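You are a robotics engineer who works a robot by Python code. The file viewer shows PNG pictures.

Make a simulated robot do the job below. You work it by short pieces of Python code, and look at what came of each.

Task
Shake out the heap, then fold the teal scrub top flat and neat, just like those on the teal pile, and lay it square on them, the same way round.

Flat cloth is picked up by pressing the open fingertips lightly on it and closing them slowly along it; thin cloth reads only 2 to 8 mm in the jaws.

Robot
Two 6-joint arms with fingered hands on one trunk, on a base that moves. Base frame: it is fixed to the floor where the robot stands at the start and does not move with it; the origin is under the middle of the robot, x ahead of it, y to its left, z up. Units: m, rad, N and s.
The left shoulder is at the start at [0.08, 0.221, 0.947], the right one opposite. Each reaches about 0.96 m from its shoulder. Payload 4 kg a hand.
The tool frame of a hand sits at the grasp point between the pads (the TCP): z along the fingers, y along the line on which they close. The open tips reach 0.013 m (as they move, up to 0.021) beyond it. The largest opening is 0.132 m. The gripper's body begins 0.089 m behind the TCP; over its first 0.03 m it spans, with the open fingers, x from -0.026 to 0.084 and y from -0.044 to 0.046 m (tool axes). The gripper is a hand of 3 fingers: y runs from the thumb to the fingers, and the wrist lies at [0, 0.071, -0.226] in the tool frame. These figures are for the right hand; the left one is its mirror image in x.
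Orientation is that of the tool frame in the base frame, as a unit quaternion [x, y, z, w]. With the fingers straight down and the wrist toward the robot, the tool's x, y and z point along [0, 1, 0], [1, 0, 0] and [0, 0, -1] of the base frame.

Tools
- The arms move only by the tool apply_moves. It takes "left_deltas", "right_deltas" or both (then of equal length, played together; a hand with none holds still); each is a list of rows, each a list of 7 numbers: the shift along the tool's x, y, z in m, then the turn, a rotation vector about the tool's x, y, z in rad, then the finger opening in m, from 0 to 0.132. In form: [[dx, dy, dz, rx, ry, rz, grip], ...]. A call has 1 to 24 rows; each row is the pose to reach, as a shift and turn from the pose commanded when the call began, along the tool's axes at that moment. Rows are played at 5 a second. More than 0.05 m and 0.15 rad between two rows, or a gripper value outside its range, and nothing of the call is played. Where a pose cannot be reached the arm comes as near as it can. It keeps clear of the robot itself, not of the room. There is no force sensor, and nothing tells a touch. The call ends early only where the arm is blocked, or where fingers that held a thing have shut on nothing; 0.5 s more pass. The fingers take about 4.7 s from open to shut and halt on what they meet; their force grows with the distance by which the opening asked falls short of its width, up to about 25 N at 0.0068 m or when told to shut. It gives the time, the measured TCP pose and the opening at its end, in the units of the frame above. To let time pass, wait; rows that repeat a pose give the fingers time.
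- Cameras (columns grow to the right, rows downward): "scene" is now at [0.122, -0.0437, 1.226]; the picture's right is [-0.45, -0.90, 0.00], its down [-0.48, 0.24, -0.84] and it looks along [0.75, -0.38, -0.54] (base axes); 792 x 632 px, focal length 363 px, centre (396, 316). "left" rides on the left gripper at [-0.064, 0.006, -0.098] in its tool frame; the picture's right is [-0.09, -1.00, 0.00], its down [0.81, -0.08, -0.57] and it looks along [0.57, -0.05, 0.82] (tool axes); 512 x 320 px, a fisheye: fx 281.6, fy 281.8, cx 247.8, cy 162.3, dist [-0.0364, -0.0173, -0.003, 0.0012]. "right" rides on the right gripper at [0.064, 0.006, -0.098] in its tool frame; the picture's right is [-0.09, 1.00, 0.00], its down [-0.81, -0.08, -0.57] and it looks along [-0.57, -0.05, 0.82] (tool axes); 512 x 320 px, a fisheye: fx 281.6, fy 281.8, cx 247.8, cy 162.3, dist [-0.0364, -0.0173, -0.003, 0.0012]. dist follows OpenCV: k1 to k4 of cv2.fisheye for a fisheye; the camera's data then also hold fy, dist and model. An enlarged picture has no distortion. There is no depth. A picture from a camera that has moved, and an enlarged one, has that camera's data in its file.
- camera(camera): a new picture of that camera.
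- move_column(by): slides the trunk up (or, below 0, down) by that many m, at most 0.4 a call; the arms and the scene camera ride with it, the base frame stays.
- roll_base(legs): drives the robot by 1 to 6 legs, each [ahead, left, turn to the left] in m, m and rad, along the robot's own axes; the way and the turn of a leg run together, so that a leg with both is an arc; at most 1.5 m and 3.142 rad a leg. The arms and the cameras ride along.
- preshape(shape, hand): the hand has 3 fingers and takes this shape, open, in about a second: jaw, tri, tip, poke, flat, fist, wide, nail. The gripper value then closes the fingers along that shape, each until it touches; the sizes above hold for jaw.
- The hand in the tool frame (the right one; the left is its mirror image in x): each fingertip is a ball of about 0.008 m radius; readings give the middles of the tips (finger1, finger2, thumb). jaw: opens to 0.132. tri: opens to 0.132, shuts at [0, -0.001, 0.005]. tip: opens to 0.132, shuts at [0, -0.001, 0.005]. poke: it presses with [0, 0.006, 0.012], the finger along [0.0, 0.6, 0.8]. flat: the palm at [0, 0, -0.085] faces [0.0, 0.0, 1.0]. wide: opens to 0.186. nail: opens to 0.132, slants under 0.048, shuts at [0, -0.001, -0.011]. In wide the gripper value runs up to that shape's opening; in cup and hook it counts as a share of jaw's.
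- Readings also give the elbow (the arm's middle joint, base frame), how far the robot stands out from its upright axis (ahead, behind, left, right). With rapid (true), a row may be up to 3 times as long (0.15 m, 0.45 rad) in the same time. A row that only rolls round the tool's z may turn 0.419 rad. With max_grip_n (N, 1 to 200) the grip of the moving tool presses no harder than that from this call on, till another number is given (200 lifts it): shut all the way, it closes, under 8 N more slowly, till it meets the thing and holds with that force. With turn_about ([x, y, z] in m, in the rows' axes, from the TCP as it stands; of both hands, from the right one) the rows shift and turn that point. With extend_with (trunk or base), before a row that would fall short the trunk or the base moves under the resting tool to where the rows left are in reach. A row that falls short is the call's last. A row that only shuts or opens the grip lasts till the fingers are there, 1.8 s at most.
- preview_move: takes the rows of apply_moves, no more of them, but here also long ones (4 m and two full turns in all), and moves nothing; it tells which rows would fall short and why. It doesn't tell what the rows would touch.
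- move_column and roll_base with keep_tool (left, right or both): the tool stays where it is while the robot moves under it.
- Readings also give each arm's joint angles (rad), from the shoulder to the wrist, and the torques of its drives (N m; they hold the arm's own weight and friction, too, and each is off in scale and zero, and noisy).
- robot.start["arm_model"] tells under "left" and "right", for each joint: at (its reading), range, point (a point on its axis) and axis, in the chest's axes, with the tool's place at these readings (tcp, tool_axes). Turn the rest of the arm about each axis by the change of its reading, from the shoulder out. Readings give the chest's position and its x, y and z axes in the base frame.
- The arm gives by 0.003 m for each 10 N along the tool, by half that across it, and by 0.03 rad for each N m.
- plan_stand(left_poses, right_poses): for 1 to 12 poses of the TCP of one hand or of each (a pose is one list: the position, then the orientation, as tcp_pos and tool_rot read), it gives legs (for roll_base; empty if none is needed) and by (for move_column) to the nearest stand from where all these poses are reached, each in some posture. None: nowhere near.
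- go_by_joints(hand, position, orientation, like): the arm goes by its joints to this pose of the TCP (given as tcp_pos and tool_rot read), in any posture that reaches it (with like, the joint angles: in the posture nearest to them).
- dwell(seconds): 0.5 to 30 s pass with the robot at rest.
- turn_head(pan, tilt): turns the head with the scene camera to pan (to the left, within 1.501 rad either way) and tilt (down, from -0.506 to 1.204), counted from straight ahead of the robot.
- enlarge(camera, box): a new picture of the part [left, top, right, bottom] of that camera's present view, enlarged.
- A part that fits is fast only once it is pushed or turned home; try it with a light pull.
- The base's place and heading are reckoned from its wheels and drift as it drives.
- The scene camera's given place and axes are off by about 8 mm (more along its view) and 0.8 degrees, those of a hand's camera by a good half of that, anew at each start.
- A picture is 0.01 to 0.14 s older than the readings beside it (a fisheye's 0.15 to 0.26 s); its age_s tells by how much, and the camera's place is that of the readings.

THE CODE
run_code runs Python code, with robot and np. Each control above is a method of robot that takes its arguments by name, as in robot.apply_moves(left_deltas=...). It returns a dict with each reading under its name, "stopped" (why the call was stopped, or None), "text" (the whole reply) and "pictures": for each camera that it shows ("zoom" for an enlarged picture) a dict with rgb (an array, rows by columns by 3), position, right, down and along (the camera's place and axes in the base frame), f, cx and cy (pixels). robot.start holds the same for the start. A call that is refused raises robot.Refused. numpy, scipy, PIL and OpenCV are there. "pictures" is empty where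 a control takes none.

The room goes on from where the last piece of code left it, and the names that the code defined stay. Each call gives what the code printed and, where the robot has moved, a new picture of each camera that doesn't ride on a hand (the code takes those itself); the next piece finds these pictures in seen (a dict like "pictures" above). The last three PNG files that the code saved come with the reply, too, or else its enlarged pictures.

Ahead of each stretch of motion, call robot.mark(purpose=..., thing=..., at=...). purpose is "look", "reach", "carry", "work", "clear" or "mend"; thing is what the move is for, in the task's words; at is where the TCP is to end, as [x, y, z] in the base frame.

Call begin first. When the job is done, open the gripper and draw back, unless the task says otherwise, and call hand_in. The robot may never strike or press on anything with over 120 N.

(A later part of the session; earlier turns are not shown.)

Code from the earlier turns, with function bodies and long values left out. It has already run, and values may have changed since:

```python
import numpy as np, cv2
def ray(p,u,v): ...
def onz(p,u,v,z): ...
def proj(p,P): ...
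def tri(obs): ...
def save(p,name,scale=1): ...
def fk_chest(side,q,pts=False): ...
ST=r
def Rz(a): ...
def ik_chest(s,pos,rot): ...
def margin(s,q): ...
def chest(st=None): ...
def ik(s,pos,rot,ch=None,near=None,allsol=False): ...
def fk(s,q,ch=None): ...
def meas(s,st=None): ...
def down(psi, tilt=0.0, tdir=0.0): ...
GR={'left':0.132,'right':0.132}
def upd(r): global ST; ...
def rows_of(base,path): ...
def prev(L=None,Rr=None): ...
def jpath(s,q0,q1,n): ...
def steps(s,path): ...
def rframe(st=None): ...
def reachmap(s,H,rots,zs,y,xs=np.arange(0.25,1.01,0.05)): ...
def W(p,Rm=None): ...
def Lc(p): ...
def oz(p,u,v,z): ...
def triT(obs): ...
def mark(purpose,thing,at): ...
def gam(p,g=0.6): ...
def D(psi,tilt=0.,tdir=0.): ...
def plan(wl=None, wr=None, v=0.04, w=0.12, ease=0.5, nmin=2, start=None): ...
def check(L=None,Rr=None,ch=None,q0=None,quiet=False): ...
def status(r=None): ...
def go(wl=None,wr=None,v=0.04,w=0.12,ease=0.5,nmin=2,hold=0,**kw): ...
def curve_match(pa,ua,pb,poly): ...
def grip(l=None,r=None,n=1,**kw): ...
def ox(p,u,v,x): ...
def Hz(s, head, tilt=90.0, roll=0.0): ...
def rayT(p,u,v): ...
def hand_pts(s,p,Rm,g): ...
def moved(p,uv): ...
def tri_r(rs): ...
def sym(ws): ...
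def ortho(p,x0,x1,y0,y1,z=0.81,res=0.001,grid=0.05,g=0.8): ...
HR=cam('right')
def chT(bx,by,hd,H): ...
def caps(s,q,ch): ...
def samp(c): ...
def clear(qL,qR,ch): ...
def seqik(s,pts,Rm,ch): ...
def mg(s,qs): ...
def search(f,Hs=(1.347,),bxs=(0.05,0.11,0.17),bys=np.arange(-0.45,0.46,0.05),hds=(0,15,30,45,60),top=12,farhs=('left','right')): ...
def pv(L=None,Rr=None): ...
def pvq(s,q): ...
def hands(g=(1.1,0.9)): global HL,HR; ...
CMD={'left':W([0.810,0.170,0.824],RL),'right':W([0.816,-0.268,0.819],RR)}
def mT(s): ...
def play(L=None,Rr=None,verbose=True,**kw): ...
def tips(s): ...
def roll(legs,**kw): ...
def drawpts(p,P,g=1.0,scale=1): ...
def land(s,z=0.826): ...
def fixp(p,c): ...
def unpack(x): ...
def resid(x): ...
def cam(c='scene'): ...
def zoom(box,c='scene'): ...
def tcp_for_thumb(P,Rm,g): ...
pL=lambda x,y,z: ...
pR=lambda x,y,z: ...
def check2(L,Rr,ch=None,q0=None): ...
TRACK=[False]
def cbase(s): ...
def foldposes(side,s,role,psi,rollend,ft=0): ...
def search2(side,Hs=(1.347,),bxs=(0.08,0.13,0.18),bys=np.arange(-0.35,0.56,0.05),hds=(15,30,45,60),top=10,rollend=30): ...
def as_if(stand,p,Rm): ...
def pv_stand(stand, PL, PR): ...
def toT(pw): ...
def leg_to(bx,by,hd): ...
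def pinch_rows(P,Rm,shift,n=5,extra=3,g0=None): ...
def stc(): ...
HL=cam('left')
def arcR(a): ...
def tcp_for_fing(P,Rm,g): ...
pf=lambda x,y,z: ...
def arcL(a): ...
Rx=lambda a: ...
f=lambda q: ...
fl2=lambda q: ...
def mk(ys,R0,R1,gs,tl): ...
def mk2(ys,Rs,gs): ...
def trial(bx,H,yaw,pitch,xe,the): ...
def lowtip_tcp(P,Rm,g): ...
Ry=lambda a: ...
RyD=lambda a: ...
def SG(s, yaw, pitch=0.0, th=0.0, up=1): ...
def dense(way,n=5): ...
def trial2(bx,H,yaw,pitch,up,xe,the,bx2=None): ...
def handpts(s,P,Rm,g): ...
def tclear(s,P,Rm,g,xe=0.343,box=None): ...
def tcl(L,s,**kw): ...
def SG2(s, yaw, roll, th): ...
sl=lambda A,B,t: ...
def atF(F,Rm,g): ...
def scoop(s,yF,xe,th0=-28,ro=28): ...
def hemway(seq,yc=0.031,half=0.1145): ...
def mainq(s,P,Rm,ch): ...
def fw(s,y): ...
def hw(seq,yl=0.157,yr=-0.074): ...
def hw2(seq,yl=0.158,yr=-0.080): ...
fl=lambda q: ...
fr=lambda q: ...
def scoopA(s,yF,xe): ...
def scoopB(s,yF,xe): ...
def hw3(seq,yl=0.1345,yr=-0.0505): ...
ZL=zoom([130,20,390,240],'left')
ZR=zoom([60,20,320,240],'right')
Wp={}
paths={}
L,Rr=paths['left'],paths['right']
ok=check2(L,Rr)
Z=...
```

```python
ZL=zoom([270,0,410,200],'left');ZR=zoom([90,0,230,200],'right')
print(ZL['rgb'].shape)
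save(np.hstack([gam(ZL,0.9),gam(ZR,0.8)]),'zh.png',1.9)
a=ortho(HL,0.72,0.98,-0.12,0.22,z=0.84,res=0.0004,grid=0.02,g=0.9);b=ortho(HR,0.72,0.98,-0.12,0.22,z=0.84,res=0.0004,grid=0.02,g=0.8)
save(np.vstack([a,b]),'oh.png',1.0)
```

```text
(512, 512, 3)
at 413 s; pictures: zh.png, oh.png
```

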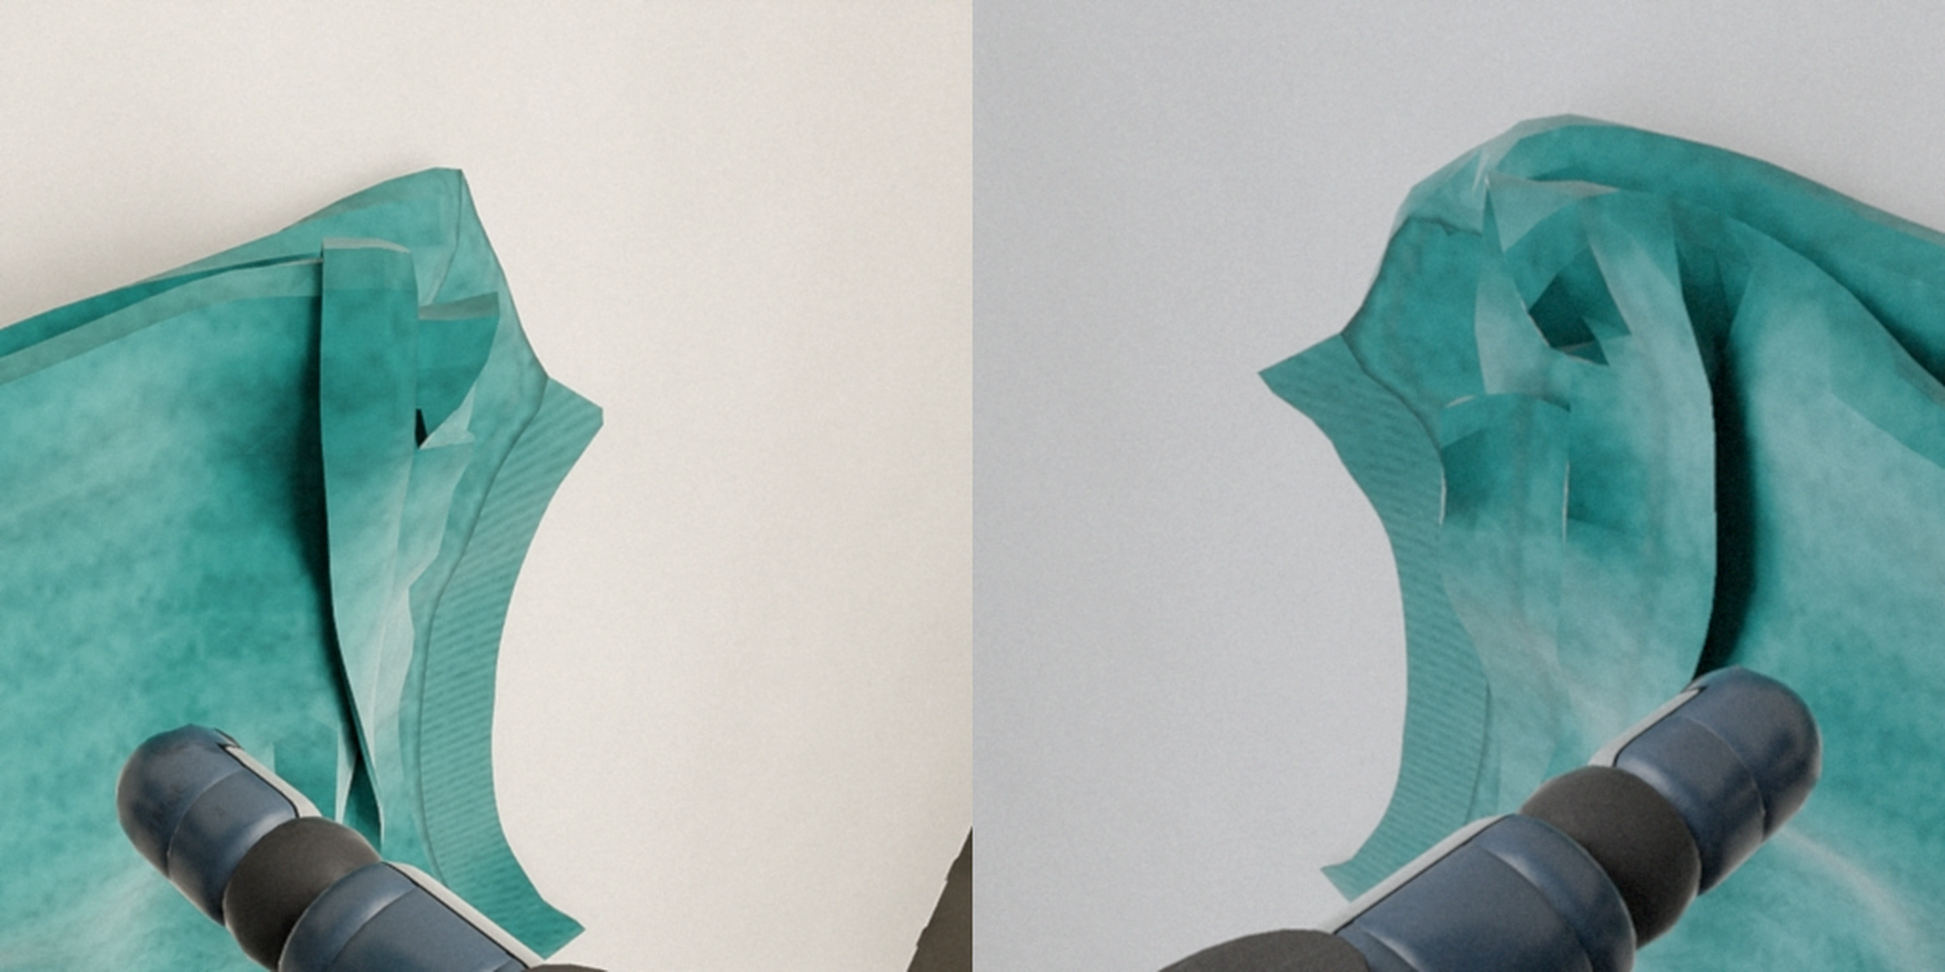

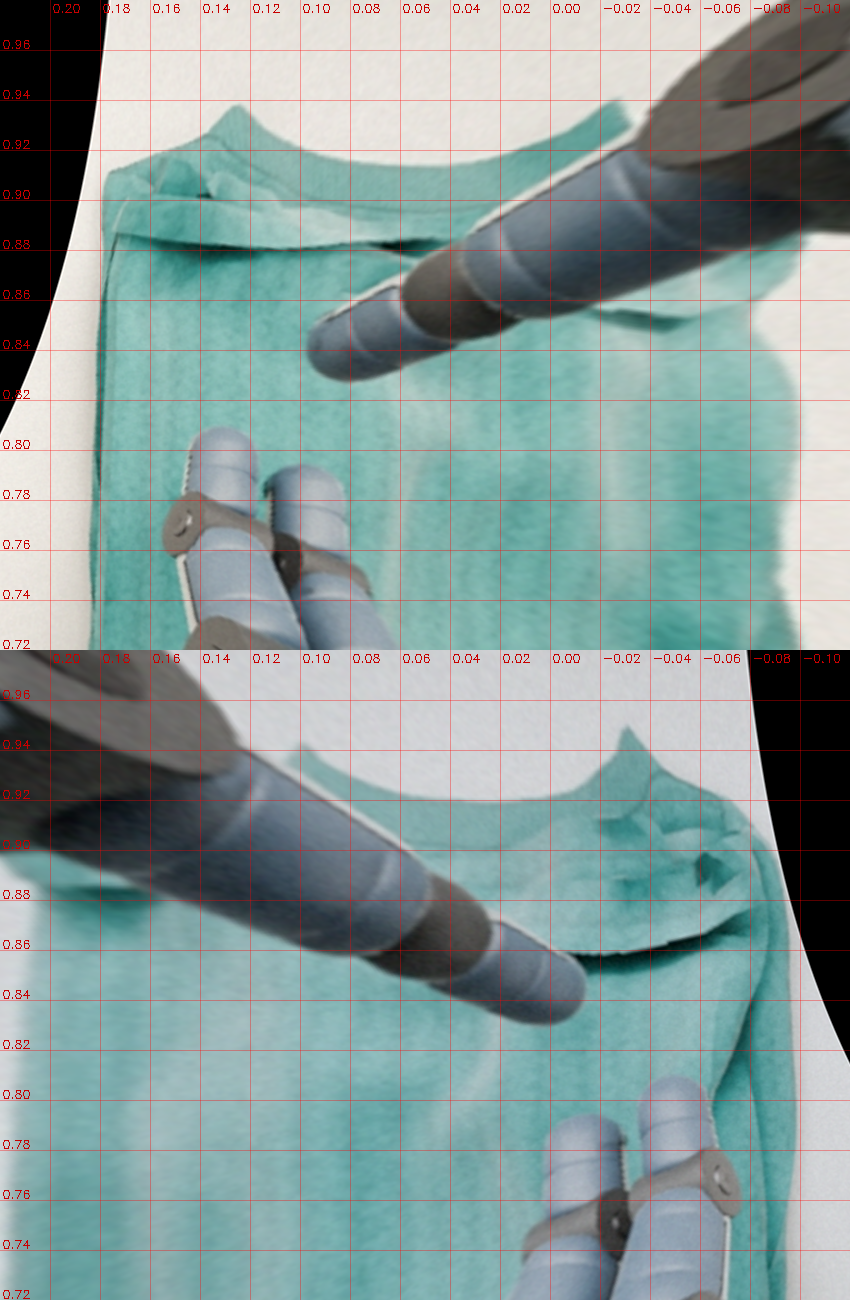

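```python
def spread(s,F,psi,g0,g1,dh=0.010,step=0.005):
    sg=1 if s=='left' else -1
    out=[]
    for g in np.append(np.arange(g0,g1,step),g1):
        t=np.degrees(np.arcsin((dh-0.001)/(g+0.016)))
        Rm=D(sg*psi,t,sg*(psi-180))
        out.append((tcp_for_fing(F,Rm,g),Rm,float(g)))
    return out
paths={}
for s,F in (('left',[0.815,0.158,0.825]),('right',[0.80,-0.056,0.825])):
    sp=spread(s,F,157,0.02,0.10 if s=='left' else 0.112,dh=0.011,step=0.005)
    P0,R0,g0=sp[0]
    kw={'wl' if s=='left' else 'wr':[(P0+[0,0,0.022],R0,g0),(P0,R0,g0)]}
    b=plan(**kw,v=0.016,w=0.1,nmin=7);b=b[0] or b[1]
    paths[s]=(b,[(*W(P,Rm),g) for P,Rm,g in sp[1:]])
    print(s,len(b),len(sp),[np.round(P+Rm@[0,-g/2-0.008,0.004]-[0,0,0.008],3) for P,Rm,g in sp[::5]+sp[-1:]])
L=paths['left'][0]+paths['left'][1];Rr=paths['right'][0]+paths['right'][1]
print(check2(L,Rr),tcl(L,'left'),tcl(Rr,'right'))
```

```text
left 7 17 [array([0.847, 0.145, 0.836]), array([0.87 , 0.135, 0.836]), array([0.894, 0.125, 0.836]), array([0.917, 0.115, 0.836]), array([0.921, 0.113, 0.836])]
right 7 20 [array([ 0.832, -0.043,  0.836]), array([ 0.855, -0.033,  0.836]), array([ 0.879, -0.023,  0.836]), array([ 0.902, -0.013,  0.836]), array([ 0.917, -0.006,  0.836])]
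left rows 23 bad [] margin 0.14 maxdq 0.04 elbow z 0.99 q [-0.15  0.49  0.    1.27  0.2  -0.99  2.86]
right rows 26 bad [] margin 0.08 maxdq 0.04 elbow z 0.99 q [-0.22  0.49  0.    1.27  0.16 -0.99  2.92]
  clearance arms/trunk [0.0688 0.0285]
True ((0.002, 8), 6) ((0.002, 8), 6)
at 413 s; pictures: none, as the robot has not moved
```

```python
mark('work','teal scrub top: smooth the hem edge flat',[0.868,0.135,0.843])
play(L,Rr);TRACK[0]=True
S=cam('scene');hands()
Z=zoom([325,240,465,320],'scene');save(gam(Z,0.8),'z.png',1.3)
im=ortho(S,0.5,1.05,-0.25,0.35,z=0.835,res=0.0006);save(im,'o.png',1.0)
```

```text
t 419.3 stopped None base [0.158  0.0398] -0.005 chest z 1.3473
  left [0.8668 0.1359 0.8452] w 0.0994 q [-0.157, 0.489, 0.0, 1.285, 0.192, -1.019, 2.864]
  right [ 0.8571 -0.0309  0.8447] w 0.1127 q [-0.218, 0.492, 0.0, 1.281, 0.162, -1.019, 2.916]
  off left [-0.001   0.0003  0.0022] low [0.8271 0.8286 0.8381]
  off right [-0.0012  0.0003  0.0017] low [0.8257 0.8274 0.8368]
at 420 s; pictures: scene, hands.png, z.png, o.png
```

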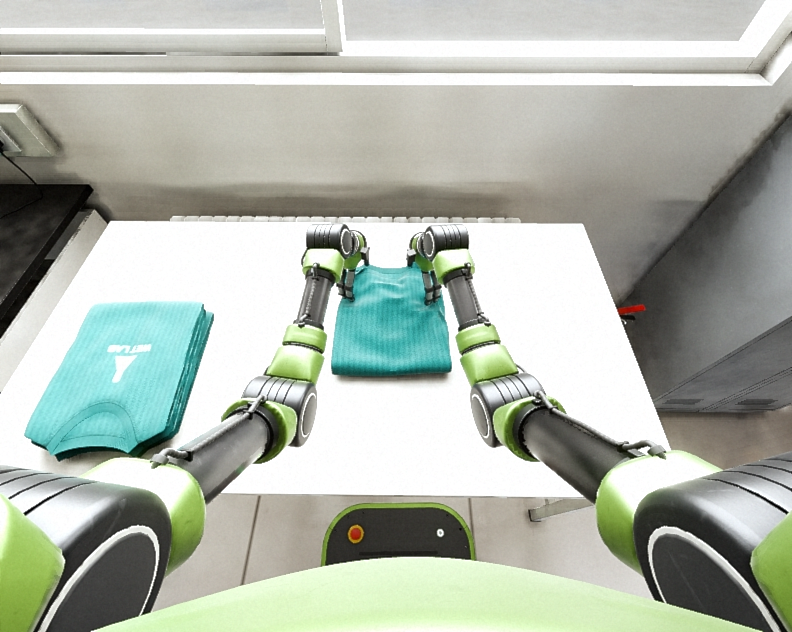

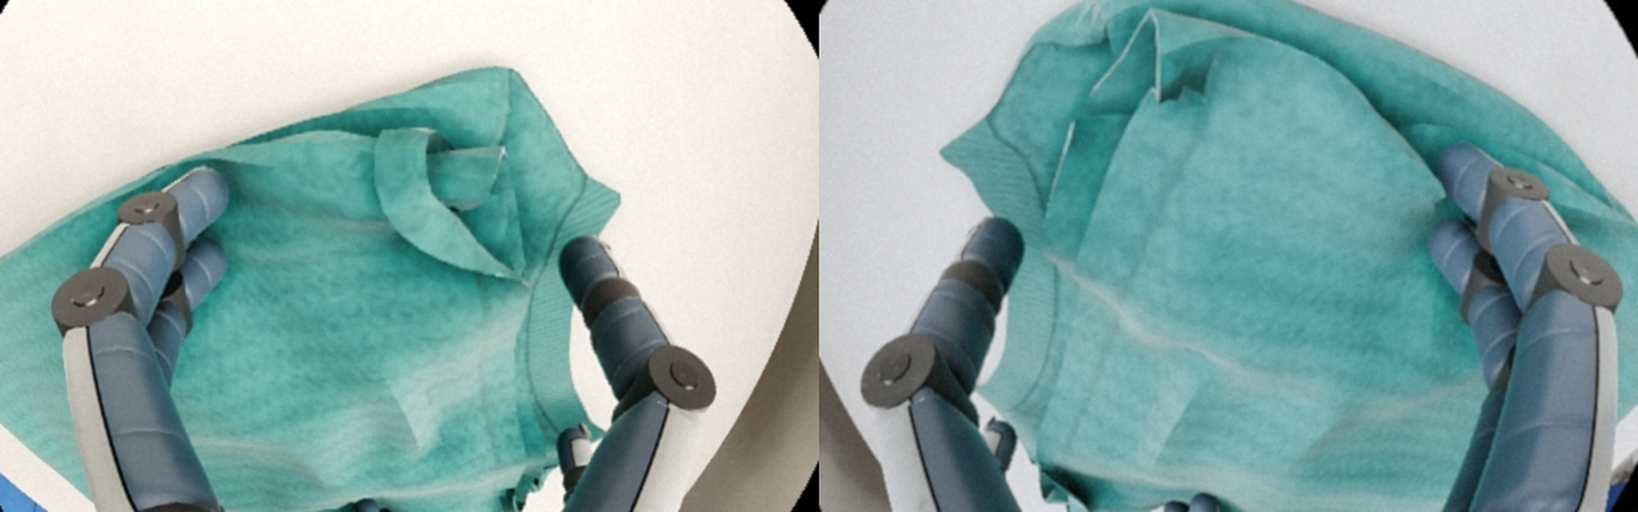

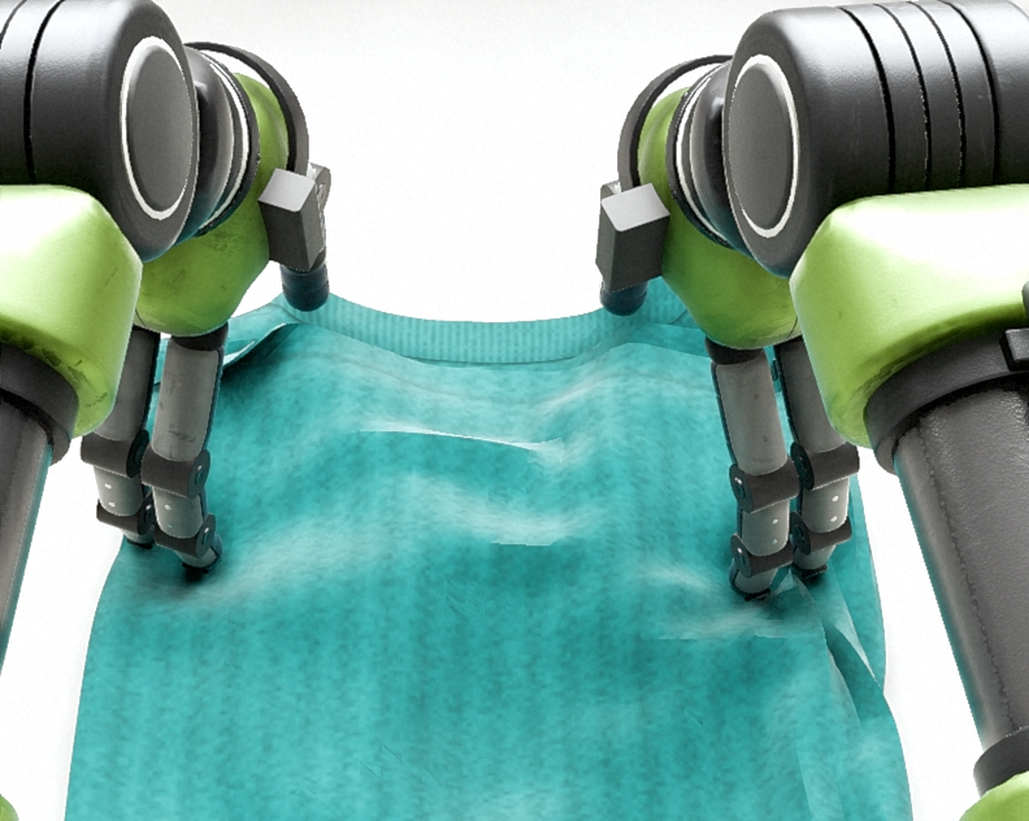

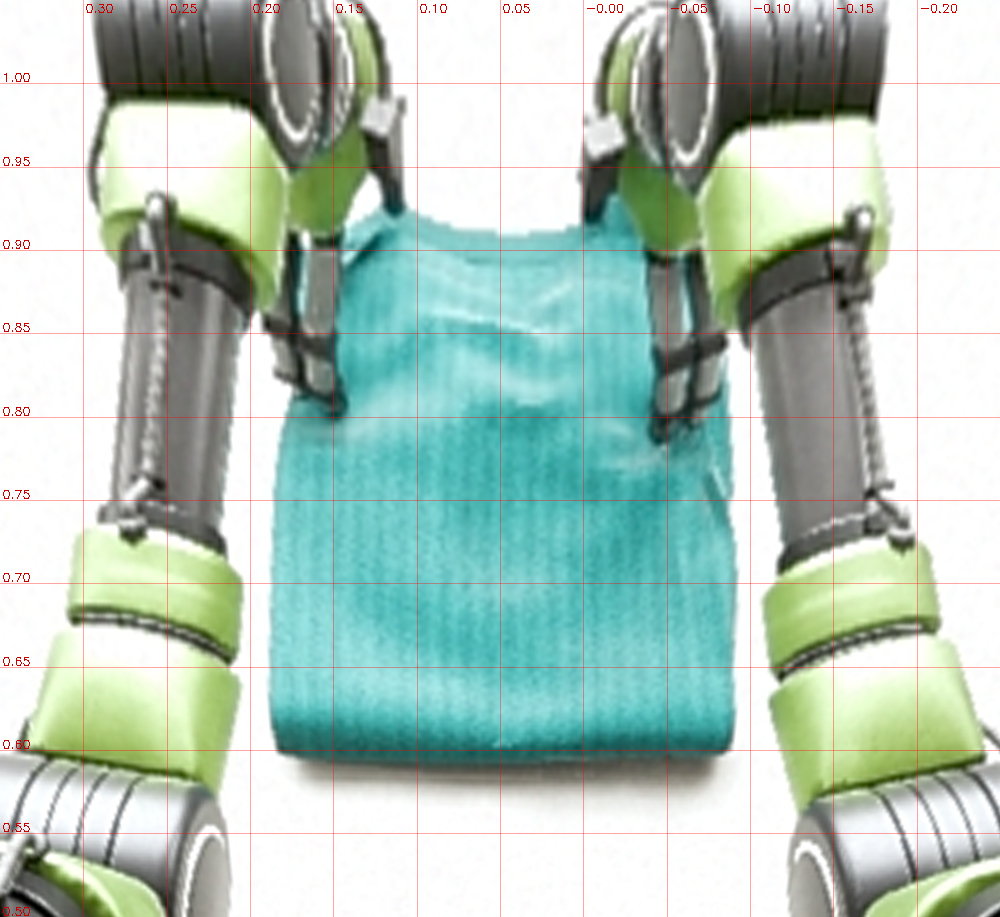

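```python
def FP(s,psi,th,yaw=0.):
    # pinch attitude psi, turned about the ridge by yaw (fingers inward), then pitched forward by th
    sg=1 if s=='left' else -1
    return RyD(-th)@Rx(-sg*yaw)@D(sg*psi)
print(np.round(FP('left',100,90,20),2))
def chain(seq,ch,yc,half,psi=100,verbose=True):
    q={s:None for s in ('left','right')};out=[]
    for x,z,th,yaw in seq:
        row=[]
        for s,sg in (('left',1),('right',-1)):
            P=np.array([x,yc+sg*half,z]);Rm=FP(s,psi,th,yaw)
            qq=mainq(s,P,Rm,ch) if q[s] is None else ik(s,*W(P,Rm),ch,near=q[s])
            if qq is not None: q[s]=qq
            row.append(qq)
        if row[0] is None or row[1] is None:
            if verbose: print((x,z,th,yaw),'FAIL')
            out.append(None);continue
        c=clear(row[0],row[1],ch);e=Lc(fk('left',row[0],ch)[2][3])
        tc=tclear('left',[x,yc+half,z],FP('left',psi,th,yaw),0.01)
        if verbose: print((x,z,th,yaw),np.round(row[0],2),'m %.2f'%min(margin('left',row[0]),margin('right',row[1])),'clr',np.round(c,3),'elbow',np.round(e,2),'tab',tc)
        out.append(row)
    return out
ch=chT(0.158,0.04,0,1.347)
print('lift');chain([(0.882,0.835,0,0),(0.875,0.9,15,8),(0.85,1.0,40,15),(0.81,1.1,65,20),(0.78,1.18,85,20),(0.77,1.23,92,20)],ch,0.045,0.07)
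for bx,H in ((0.0,1.347),(-0.1,1.347),(-0.1,1.25),(0.05,1.347)):
    ch=chT(bx,0.64,0,H);print('lay',bx,H)
    chain([(0.77,1.23,92,20),(0.77,1.17,92,20),(0.68,1.1,95,20),(0.58,1.0,98,20),(0.505,0.92,100,20),(0.43,0.92,95,20)],ch,0.64,0.07)
```

```text
[[-0.06  0.34  0.94]
 [-0.16  0.93 -0.34]
 [-0.98 -0.17 -0.  ]]
lift
(0.882, 0.835, 0, 0) [-0.12  0.82  0.    0.69  0.69 -1.33  1.76] m 0.64 clr [0.039 0.085] elbow [0.53 0.23 1.12] tab (-0.001, 8)
(0.875, 0.9, 15, 8) [-0.08  0.57  0.    1.26  0.81 -1.4   1.75] m 0.61 clr [0.047 0.063] elbow [0.47 0.24 1.05] tab (0.0591, 8)
(0.85, 1.0, 40, 15) [-0.04  0.34  0.    1.75  0.95 -1.33  1.58] m 0.68 clr [0.054 0.044] elbow [0.4  0.25 1.01] tab (0.1541, 8)
(0.81, 1.1, 65, 20) [-0.01  0.19  0.    2.05  1.13 -1.23  1.28] m 0.51 clr [0.06  0.034] elbow [0.34 0.26 0.99] tab (0.2527, 8)
(0.78, 1.18, 85, 20) [-0.01  0.11  0.    2.21  1.23 -1.13  1.01] m 0.36 clr [0.06 0.03] elbow [0.32 0.26 0.98] tab (0.3009, 24)
(0.77, 1.23, 92, 20) [-0.01  0.14  0.    2.27  1.25 -1.12  0.98] m 0.30 clr [0.06  0.032] elbow [0.33 0.26 0.98] tab (0.3354, 24)
lay 0.0 1.347
(0.77, 1.23, 92, 20) [-0.02  0.49  0.    1.73  1.34 -1.06  0.77] m 0.84 clr [0.06  0.061] elbow [0.29 0.86 1.03] tab (0.3354, 24)
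(0.77, 1.17, 92, 20) [-0.02  0.42  0.    1.65  1.42 -1.04  0.61] m 0.91 clr [0.06  0.054] elbow [0.26 0.86 1.02] tab (0.2754, 24)
(0.68, 1.1, 95, 20) [-0.02  0.12  0.    1.82  1.52 -1.02  0.4 ] m 0.74 clr [0.06  0.032] elbow [0.16 0.86 0.98] tab (0.1983, 23)
(0.58, 1.0, 98, 20) [-0.03 -0.17  0.    1.82  1.74 -1.03 -0.01] m 0.74 clr [0.06  0.016] elbow [0.05 0.86 0.97] tab (0.0886, 23)
(0.505, 0.92, 100, 20) [-0.03 -0.33  0.    1.7   1.91 -1.1  -0.36] m 0.83 clr [0.06  0.019] elbow [-0.01  0.86  0.98] tab (0.0064, 23)
(0.43, 0.92, 95, 20) [-0.05 -0.54  0.    1.88  1.89 -1.07 -0.3 ] m 0.62 clr [0.06  0.024] elbow [-0.08  0.87  1.01] tab (0.0319, 24)
lay -0.1 1.347
(0.77, 1.23, 92, 20) [-0.01  0.74  0.    1.28  1.45 -1.03  0.55] m 0.98 clr [0.06  0.087] elbow [0.26 0.86 1.1 ] tab (0.3354, 24)
(0.77, 1.17, 92, 20) [-0.01  0.69  0.    1.19  1.54 -1.02  0.39] m 0.99 clr [0.06  0.082] elbow [0.25 0.86 1.08] tab (0.2754, 24)
(0.68, 1.1, 95, 20) [-0.02  0.39  0.    1.46  1.59 -1.02  0.28] m 0.99 clr [0.06  0.051] elbow [0.15 0.86 1.01] tab (0.1983, 23)
(0.58, 1.0, 98, 20) [-0.02  0.1   0.    1.54  1.75 -1.04 -0.03] m 0.97 clr [0.06  0.028] elbow [0.05 0.86 0.98] tab (0.0886, 23)
(0.505, 0.92, 100, 20) [-0.02 -0.07  0.    1.46  1.89 -1.1  -0.32] m 0.91 clr [0.06  0.015] elbow [-0.01  0.86  0.97] tab (0.0064, 23)
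(0.43, 0.92, 95, 20) [-0.03 -0.28  0.    1.71  1.83 -1.06 -0.2 ] m 0.86 clr [0.06  0.018] elbow [-0.09  0.86  0.98] tab (0.0319, 24)
lay -0.1 1.25
(0.77, 1.23, 92, 20) [-0.01  0.86  0.    1.35  1.34 -1.07  0.77] m 0.94 clr [0.06  0.099] elbow [0.29 0.86 1.04] tab (0.3354, 24)
(0.77, 1.17, 92, 20) [-0.01  0.78  0.    1.32  1.4  -1.04  0.64] m 0.96 clr [0.06  0.091] elbow [0.27 0.86 1.01] tab (0.2754, 24)
(0.68, 1.1, 95, 20) [-0.02  0.46  0.    1.63  1.43 -1.03  0.58] m 0.93 clr [0.06  0.058] elbow [0.18 0.86 0.93] tab (0.1983, 23)
(0.58, 1.0, 98, 20) [-0.02  0.12  0.    1.79  1.58 -1.01  0.3 ] m 0.78 clr [0.06  0.032] elbow [0.06 0.86 0.88] tab (0.0886, 23)
(0.505, 0.92, 100, 20) [-0.02 -0.1   0.    1.79  1.74 -1.03 -0.01] m 0.78 clr [0.06  0.016] elbow [-0.02  0.86  0.87] tab (0.0064, 23)
(0.43, 0.92, 95, 20) [-0.03 -0.31  0.    2.02  1.67 -1.01  0.12] m 0.55 clr [0.06  0.018] elbow [-0.1   0.86  0.88] tab (0.0319, 24)
lay 0.05 1.347
(0.77, 1.23, 92, 20) [-0.02  0.38  0.    1.92  1.3  -1.08  0.86] m 0.65 clr [0.06 0.05] elbow [0.3  0.86 1.01] tab (0.3354, 24)
(0.77, 1.17, 92, 20) [-0.02  0.29  0.    1.84  1.38 -1.04  0.68] m 0.73 clr [0.06  0.043] elbow [0.27 0.86 1.  ] tab (0.2754, 24)
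(0.68, 1.1, 95, 20) [-0.02 -0.01  0.    1.98  1.51 -1.01  0.43] m 0.59 clr [0.06  0.016] elbow [0.16 0.86 0.97] tab (0.1983, 23)
(0.58, 1.0, 98, 20) [-0.03 -0.3   0.    1.94  1.75 -1.03 -0.03] m 0.63 clr [0.06  0.018] elbow [0.05 0.86 0.98] tab (0.0886, 23)
(0.505, 0.92, 100, 20) [-0.04 -0.45  0.    1.78  1.93 -1.11 -0.4 ] m 0.70 clr [0.06  0.021] elbow [-0.    0.87  0.99] tab (0.0064, 23)
(0.43, 0.92, 95, 20) [-0.07 -0.66  0.    1.93  1.93 -1.07 -0.38] m 0.49 clr [0.06 0.03] elbow [-0.07  0.87  1.03] tab (0.0319, 24)
at 420 s; pictures: none, as the robot has not moved
```

```python
mark('reach','teal scrub top: shoulder corners, all layers',[0.882,0.13,0.835])
Wp={}
for s,sg,y in (('left',1,0.133),('right',-1,-0.043)):
    P,RT=mT(s)
    Wp[s]=[(P+[0,0,0.022],RT,GR[s]),([0.872,y,0.893],D(sg*135),0.075),([0.880,y,0.882],D(sg*100),0.046)]
L,Rr=plan(Wp['left'],Wp['right'],v=0.012,w=0.10,nmin=14)
ok=check2(L,Rr);print(ok,tcl(L,'left'),tcl(Rr,'right'),len(L))
if ok:
    TRACK[0]=False;CMD.clear()
    play(L,Rr)
    S=cam('scene');hands()
    im=ortho(S,0.5,1.05,-0.25,0.35,z=0.835,res=0.0006);save(im,'o.png',1.0)
    a=ortho(HL,0.76,0.98,-0.12,0.22,z=0.838,res=0.0004,grid=0.02,g=0.9);b=ortho(HR,0.76,0.98,-0.12,0.22,z=0.838,res=0.0004,grid=0.02,g=0.8)
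    save(np.vstack([a,b]),'oh.png',1.0)
```

```text
left rows 14 bad [] margin 0.13 maxdq 0.10 elbow z 1.04 q [-0.08  0.77  0.    0.92  0.67 -1.49  1.85]
right rows 14 bad [] margin 0.08 maxdq 0.11 elbow z 1.04 q [-0.12  0.79  0.    0.89  0.67 -1.47  1.85]
  clearance arms/trunk [0.0686 0.0459]
True ((0.0121, 8), 0) ((0.0116, 8), 0) 14
t 423.2 stopped None base [0.1581 0.0398] -0.005 chest z 1.3472
  left [0.8814 0.1335 0.8799] w 0.0445 q [-0.082, 0.749, 0.0, 0.958, 0.674, -1.501, 1.857]
  right [ 0.8808 -0.0428  0.88  ] w 0.0456 q [-0.117, 0.764, 0.0, 0.934, 0.667, -1.478, 1.866]
  off left [ 0.0014  0.0005 -0.0021] low [0.866  0.8656 0.868 ]
  off right [ 0.0008  0.0002 -0.002 ] low [0.8668 0.8666 0.8679]
at 423 s; pictures: scene, hands.png, o.png, oh.png
```

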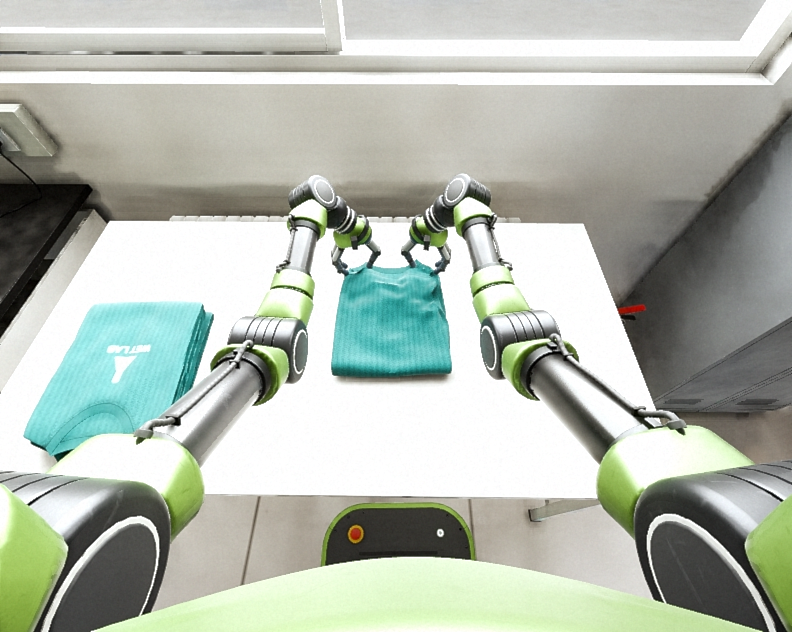

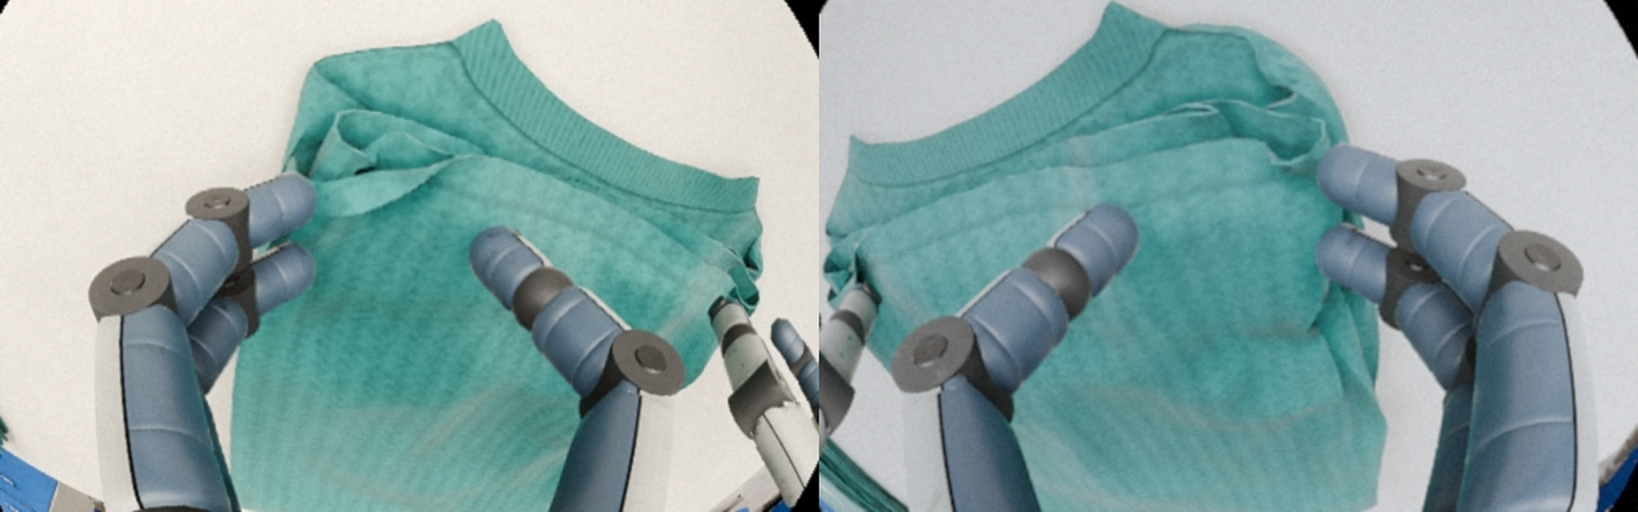

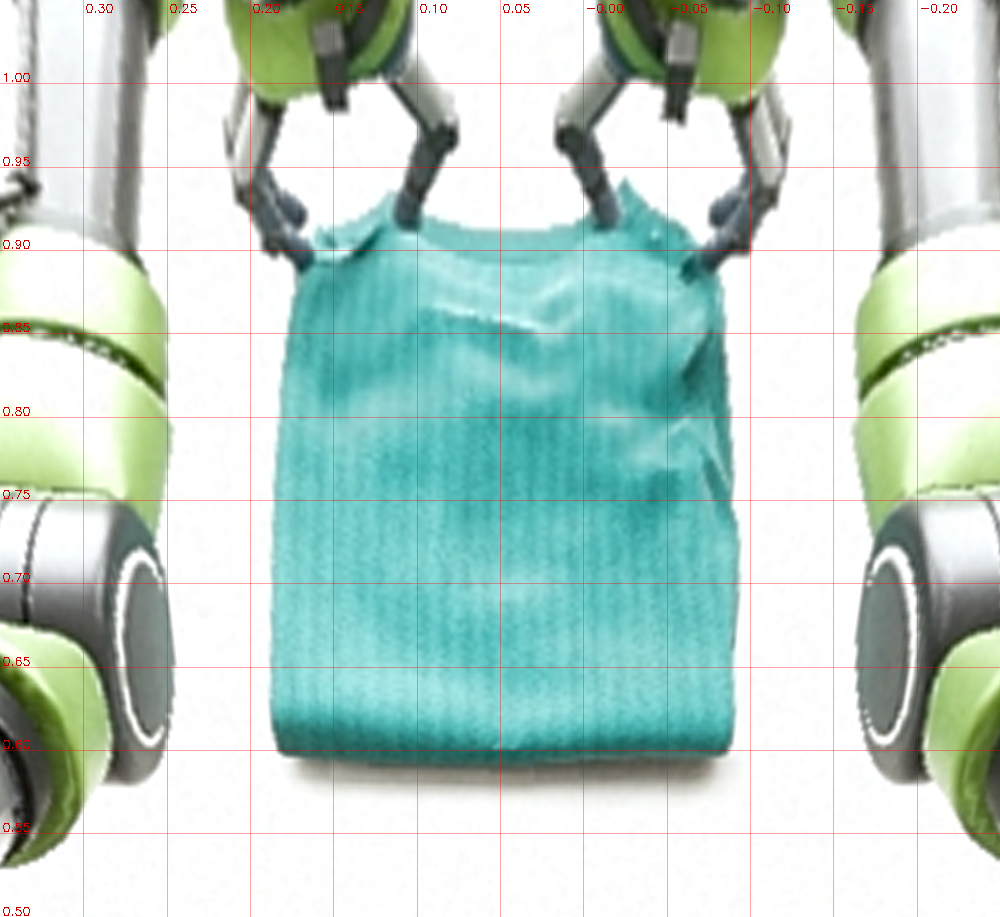

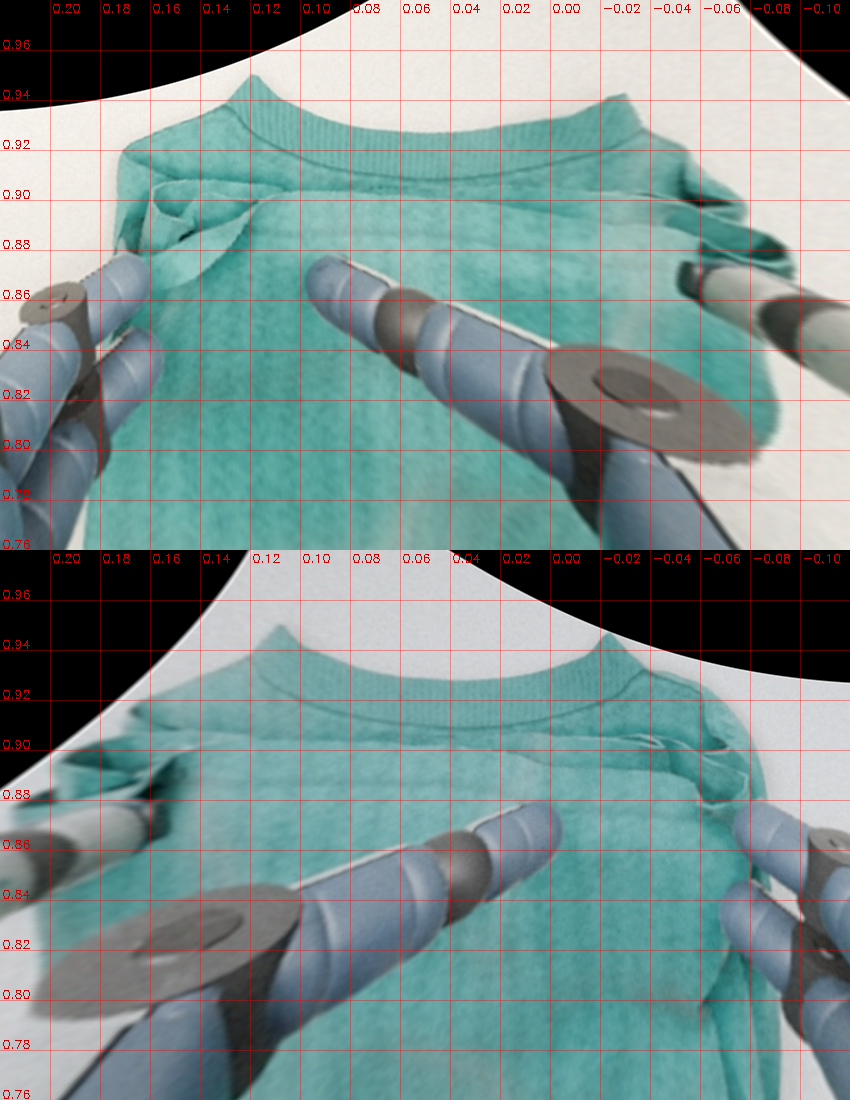

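```python
PL=np.array([0.868,0.1265,0.8365]);PR=np.array([0.870,-0.0365,0.8365]);RL_=D(100);RR_=D(-100)
L,Rr=plan([(PL+[0,0,0.018],RL_,0.046),(PL,RL_,0.046)],[(PR+[0,0,0.018],RR_,0.046),(PR,RR_,0.046)],v=0.010,w=0.1,nmin=7)
ok=check2(L,Rr)
pl=pinch_rows(PL,RL_,[0,-0.013,0],n=7,extra=3);pr=pinch_rows(PR,RR_,[0,0.013,0],n=7,extra=3)
pv=robot.preview_move(left_deltas=rows_of(meas('left'),L+pl),right_deltas=rows_of(meas('right'),Rr+pr));print(pv['text'][:600])
if ok:
    play(L,Rr);TRACK[0]=True
    hands();S=cam('scene')
    Z=zoom([325,240,465,320],'scene');save(gam(Z,0.8),'z.png',1.3)
    for s in ('left','right'): print(tips(s))
```

```text
left rows 7 bad [] margin 0.52 maxdq 0.02 elbow z 1.09 q [-0.1   0.72  0.    0.88  0.68 -1.41  1.8 ]
right rows 7 bad [] margin 0.54 maxdq 0.03 elbow z 1.10 q [-0.13  0.75  0.    0.83  0.68 -1.38  1.8 ]
  clearance arms/trunk [0.0619 0.0774]
every row is in reach
left fingertips at the last pose, as now bent (base frame): [[0.862, -0.479, 0.83], [0.839, -0.477, 0.83], [0.846, -0.54, 0.832]]
right fingertips at the last pose, as now bent (base frame): [[0.815, -0.676, 0.832], [0.793, -0.666, 0.832], [0.83, -0.613, 0.833]]
t 425.3 stopped None base [0.1581 0.0398] -0.005 chest z 1.3475
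  left [0.8696 0.1268 0.8412] w 0.0464 q [-0.096, 0.716, 0.0, 0.904, 0.672, -1.421, 1.812]
  right [ 0.8698 -0.036   0.8407] w 0.0456 q [-0.129, 0.747, 0.0, 0.845, 0.674, -1.4, 1.808]
  off left [0.0016 0.0003 0.0047] low [0.8279 0.8281 0.83  ]
  off right [-0.0002  0.0005  0.0042] low [0.8275 0.8274 0.8286]
[[0.8758 0.1589 0.8359]
 [0.8522 0.1553 0.8361]
 [0.8751 0.0948 0.838 ]]
[[ 0.8765 -0.0684  0.8355]
 [ 0.8523 -0.0645  0.8354]
 [ 0.8746 -0.0048  0.8366]]
at 425 s; pictures: scene, hands.png, z.png
```

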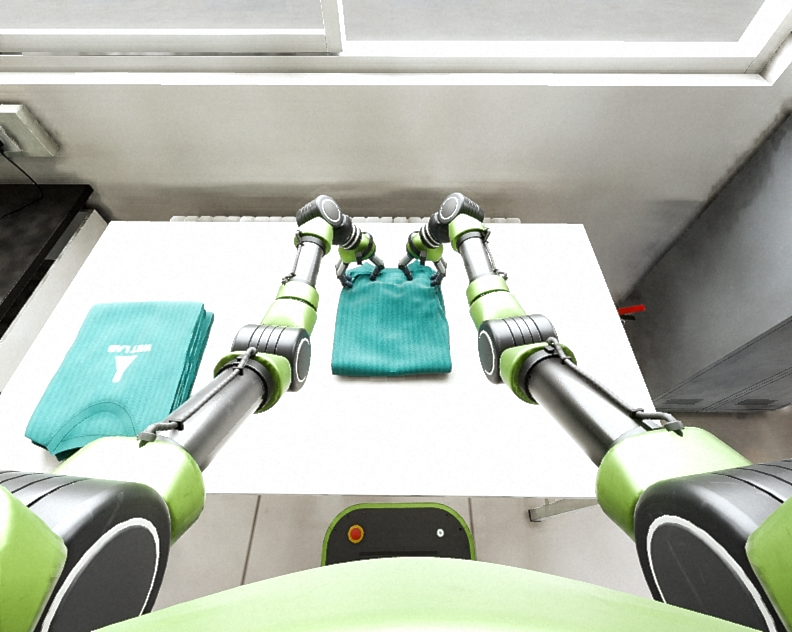

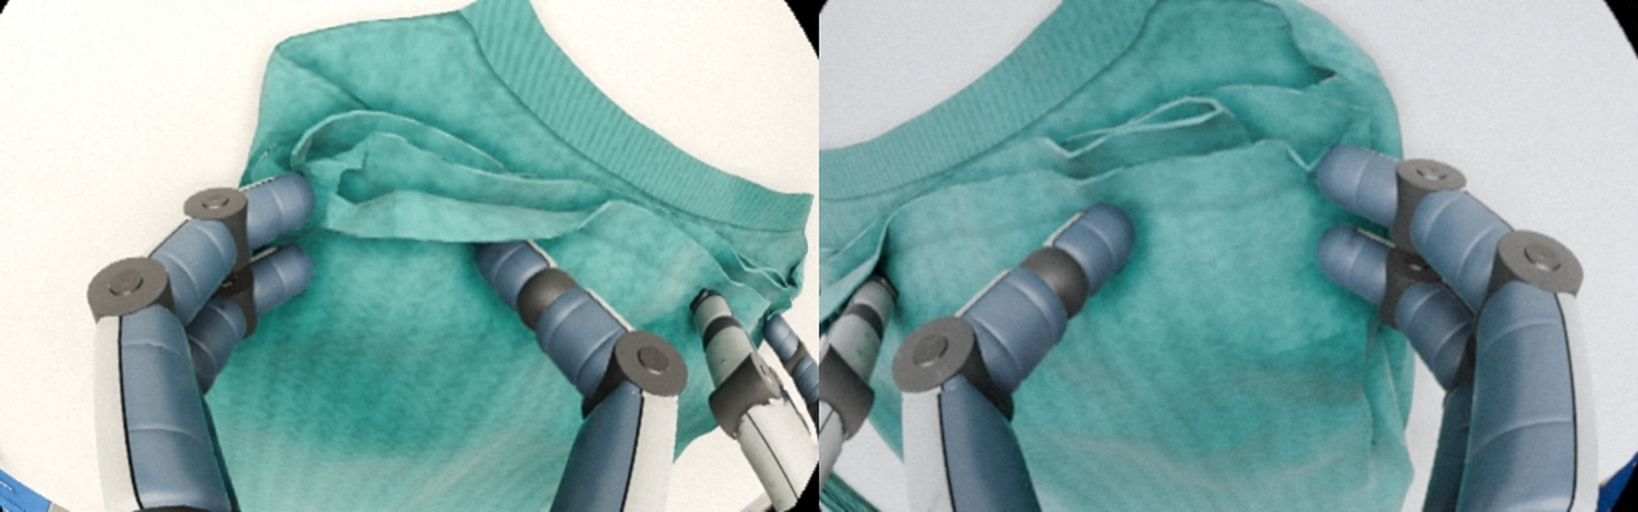

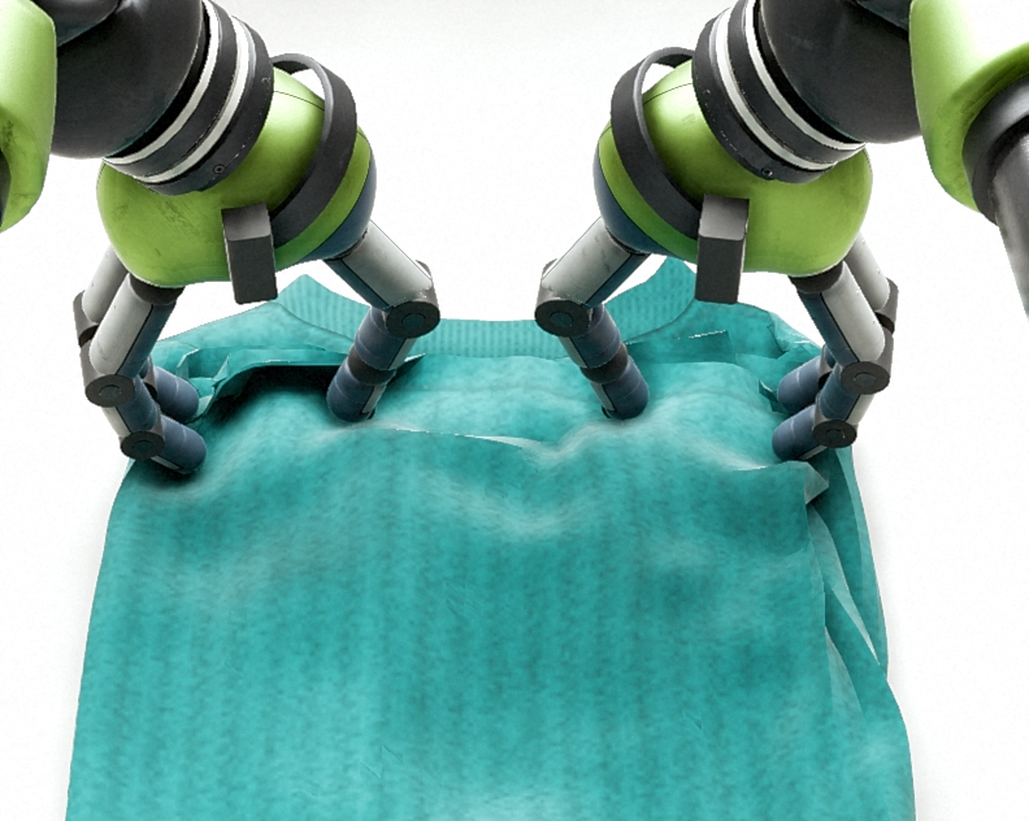

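```python
play(pl,pr)
hands();S=cam('scene')
Z=zoom([325,240,465,320],'scene');save(gam(Z,0.8),'z.png',1.3)
for s in ('left','right'): print(tips(s),ST[s+'_fingertips'])
```

```text
t 427.9 stopped None base [0.1581 0.0397] -0.005 chest z 1.3472
  left [0.8703 0.1137 0.8393] w 0.0199 q [-0.115, 0.721, 0.0, 0.888, 0.67, -1.4, 1.822]
  right [ 0.8703 -0.024   0.8414] w 0.009 q [-0.148, 0.754, 0.0, 0.836, 0.672, -1.386, 1.822]
  off left [0.0023 0.0002 0.0028] low [0.8283 0.8292 0.8343]
  off right [ 0.0003 -0.0005  0.0049] low [0.828  0.8284 0.8291]
[[0.8794 0.1294 0.8363]
 [0.8565 0.1228 0.8372]
 [0.8712 0.1064 0.8423]] [[-0.0117, 0.0139, 0.0031], [0.012, 0.0114, 0.002], [0.0004, -0.0073, -0.003]]
[[ 0.8807 -0.0322  0.836 ]
 [ 0.8564 -0.0306  0.8364]
 [ 0.873  -0.0052  0.8371]] [[0.0116, 0.0064, 0.0054], [-0.0126, 0.0089, 0.005], [-0.0005, -0.019, 0.0043]]
at 429 s; pictures: scene, hands.png, z.png
```

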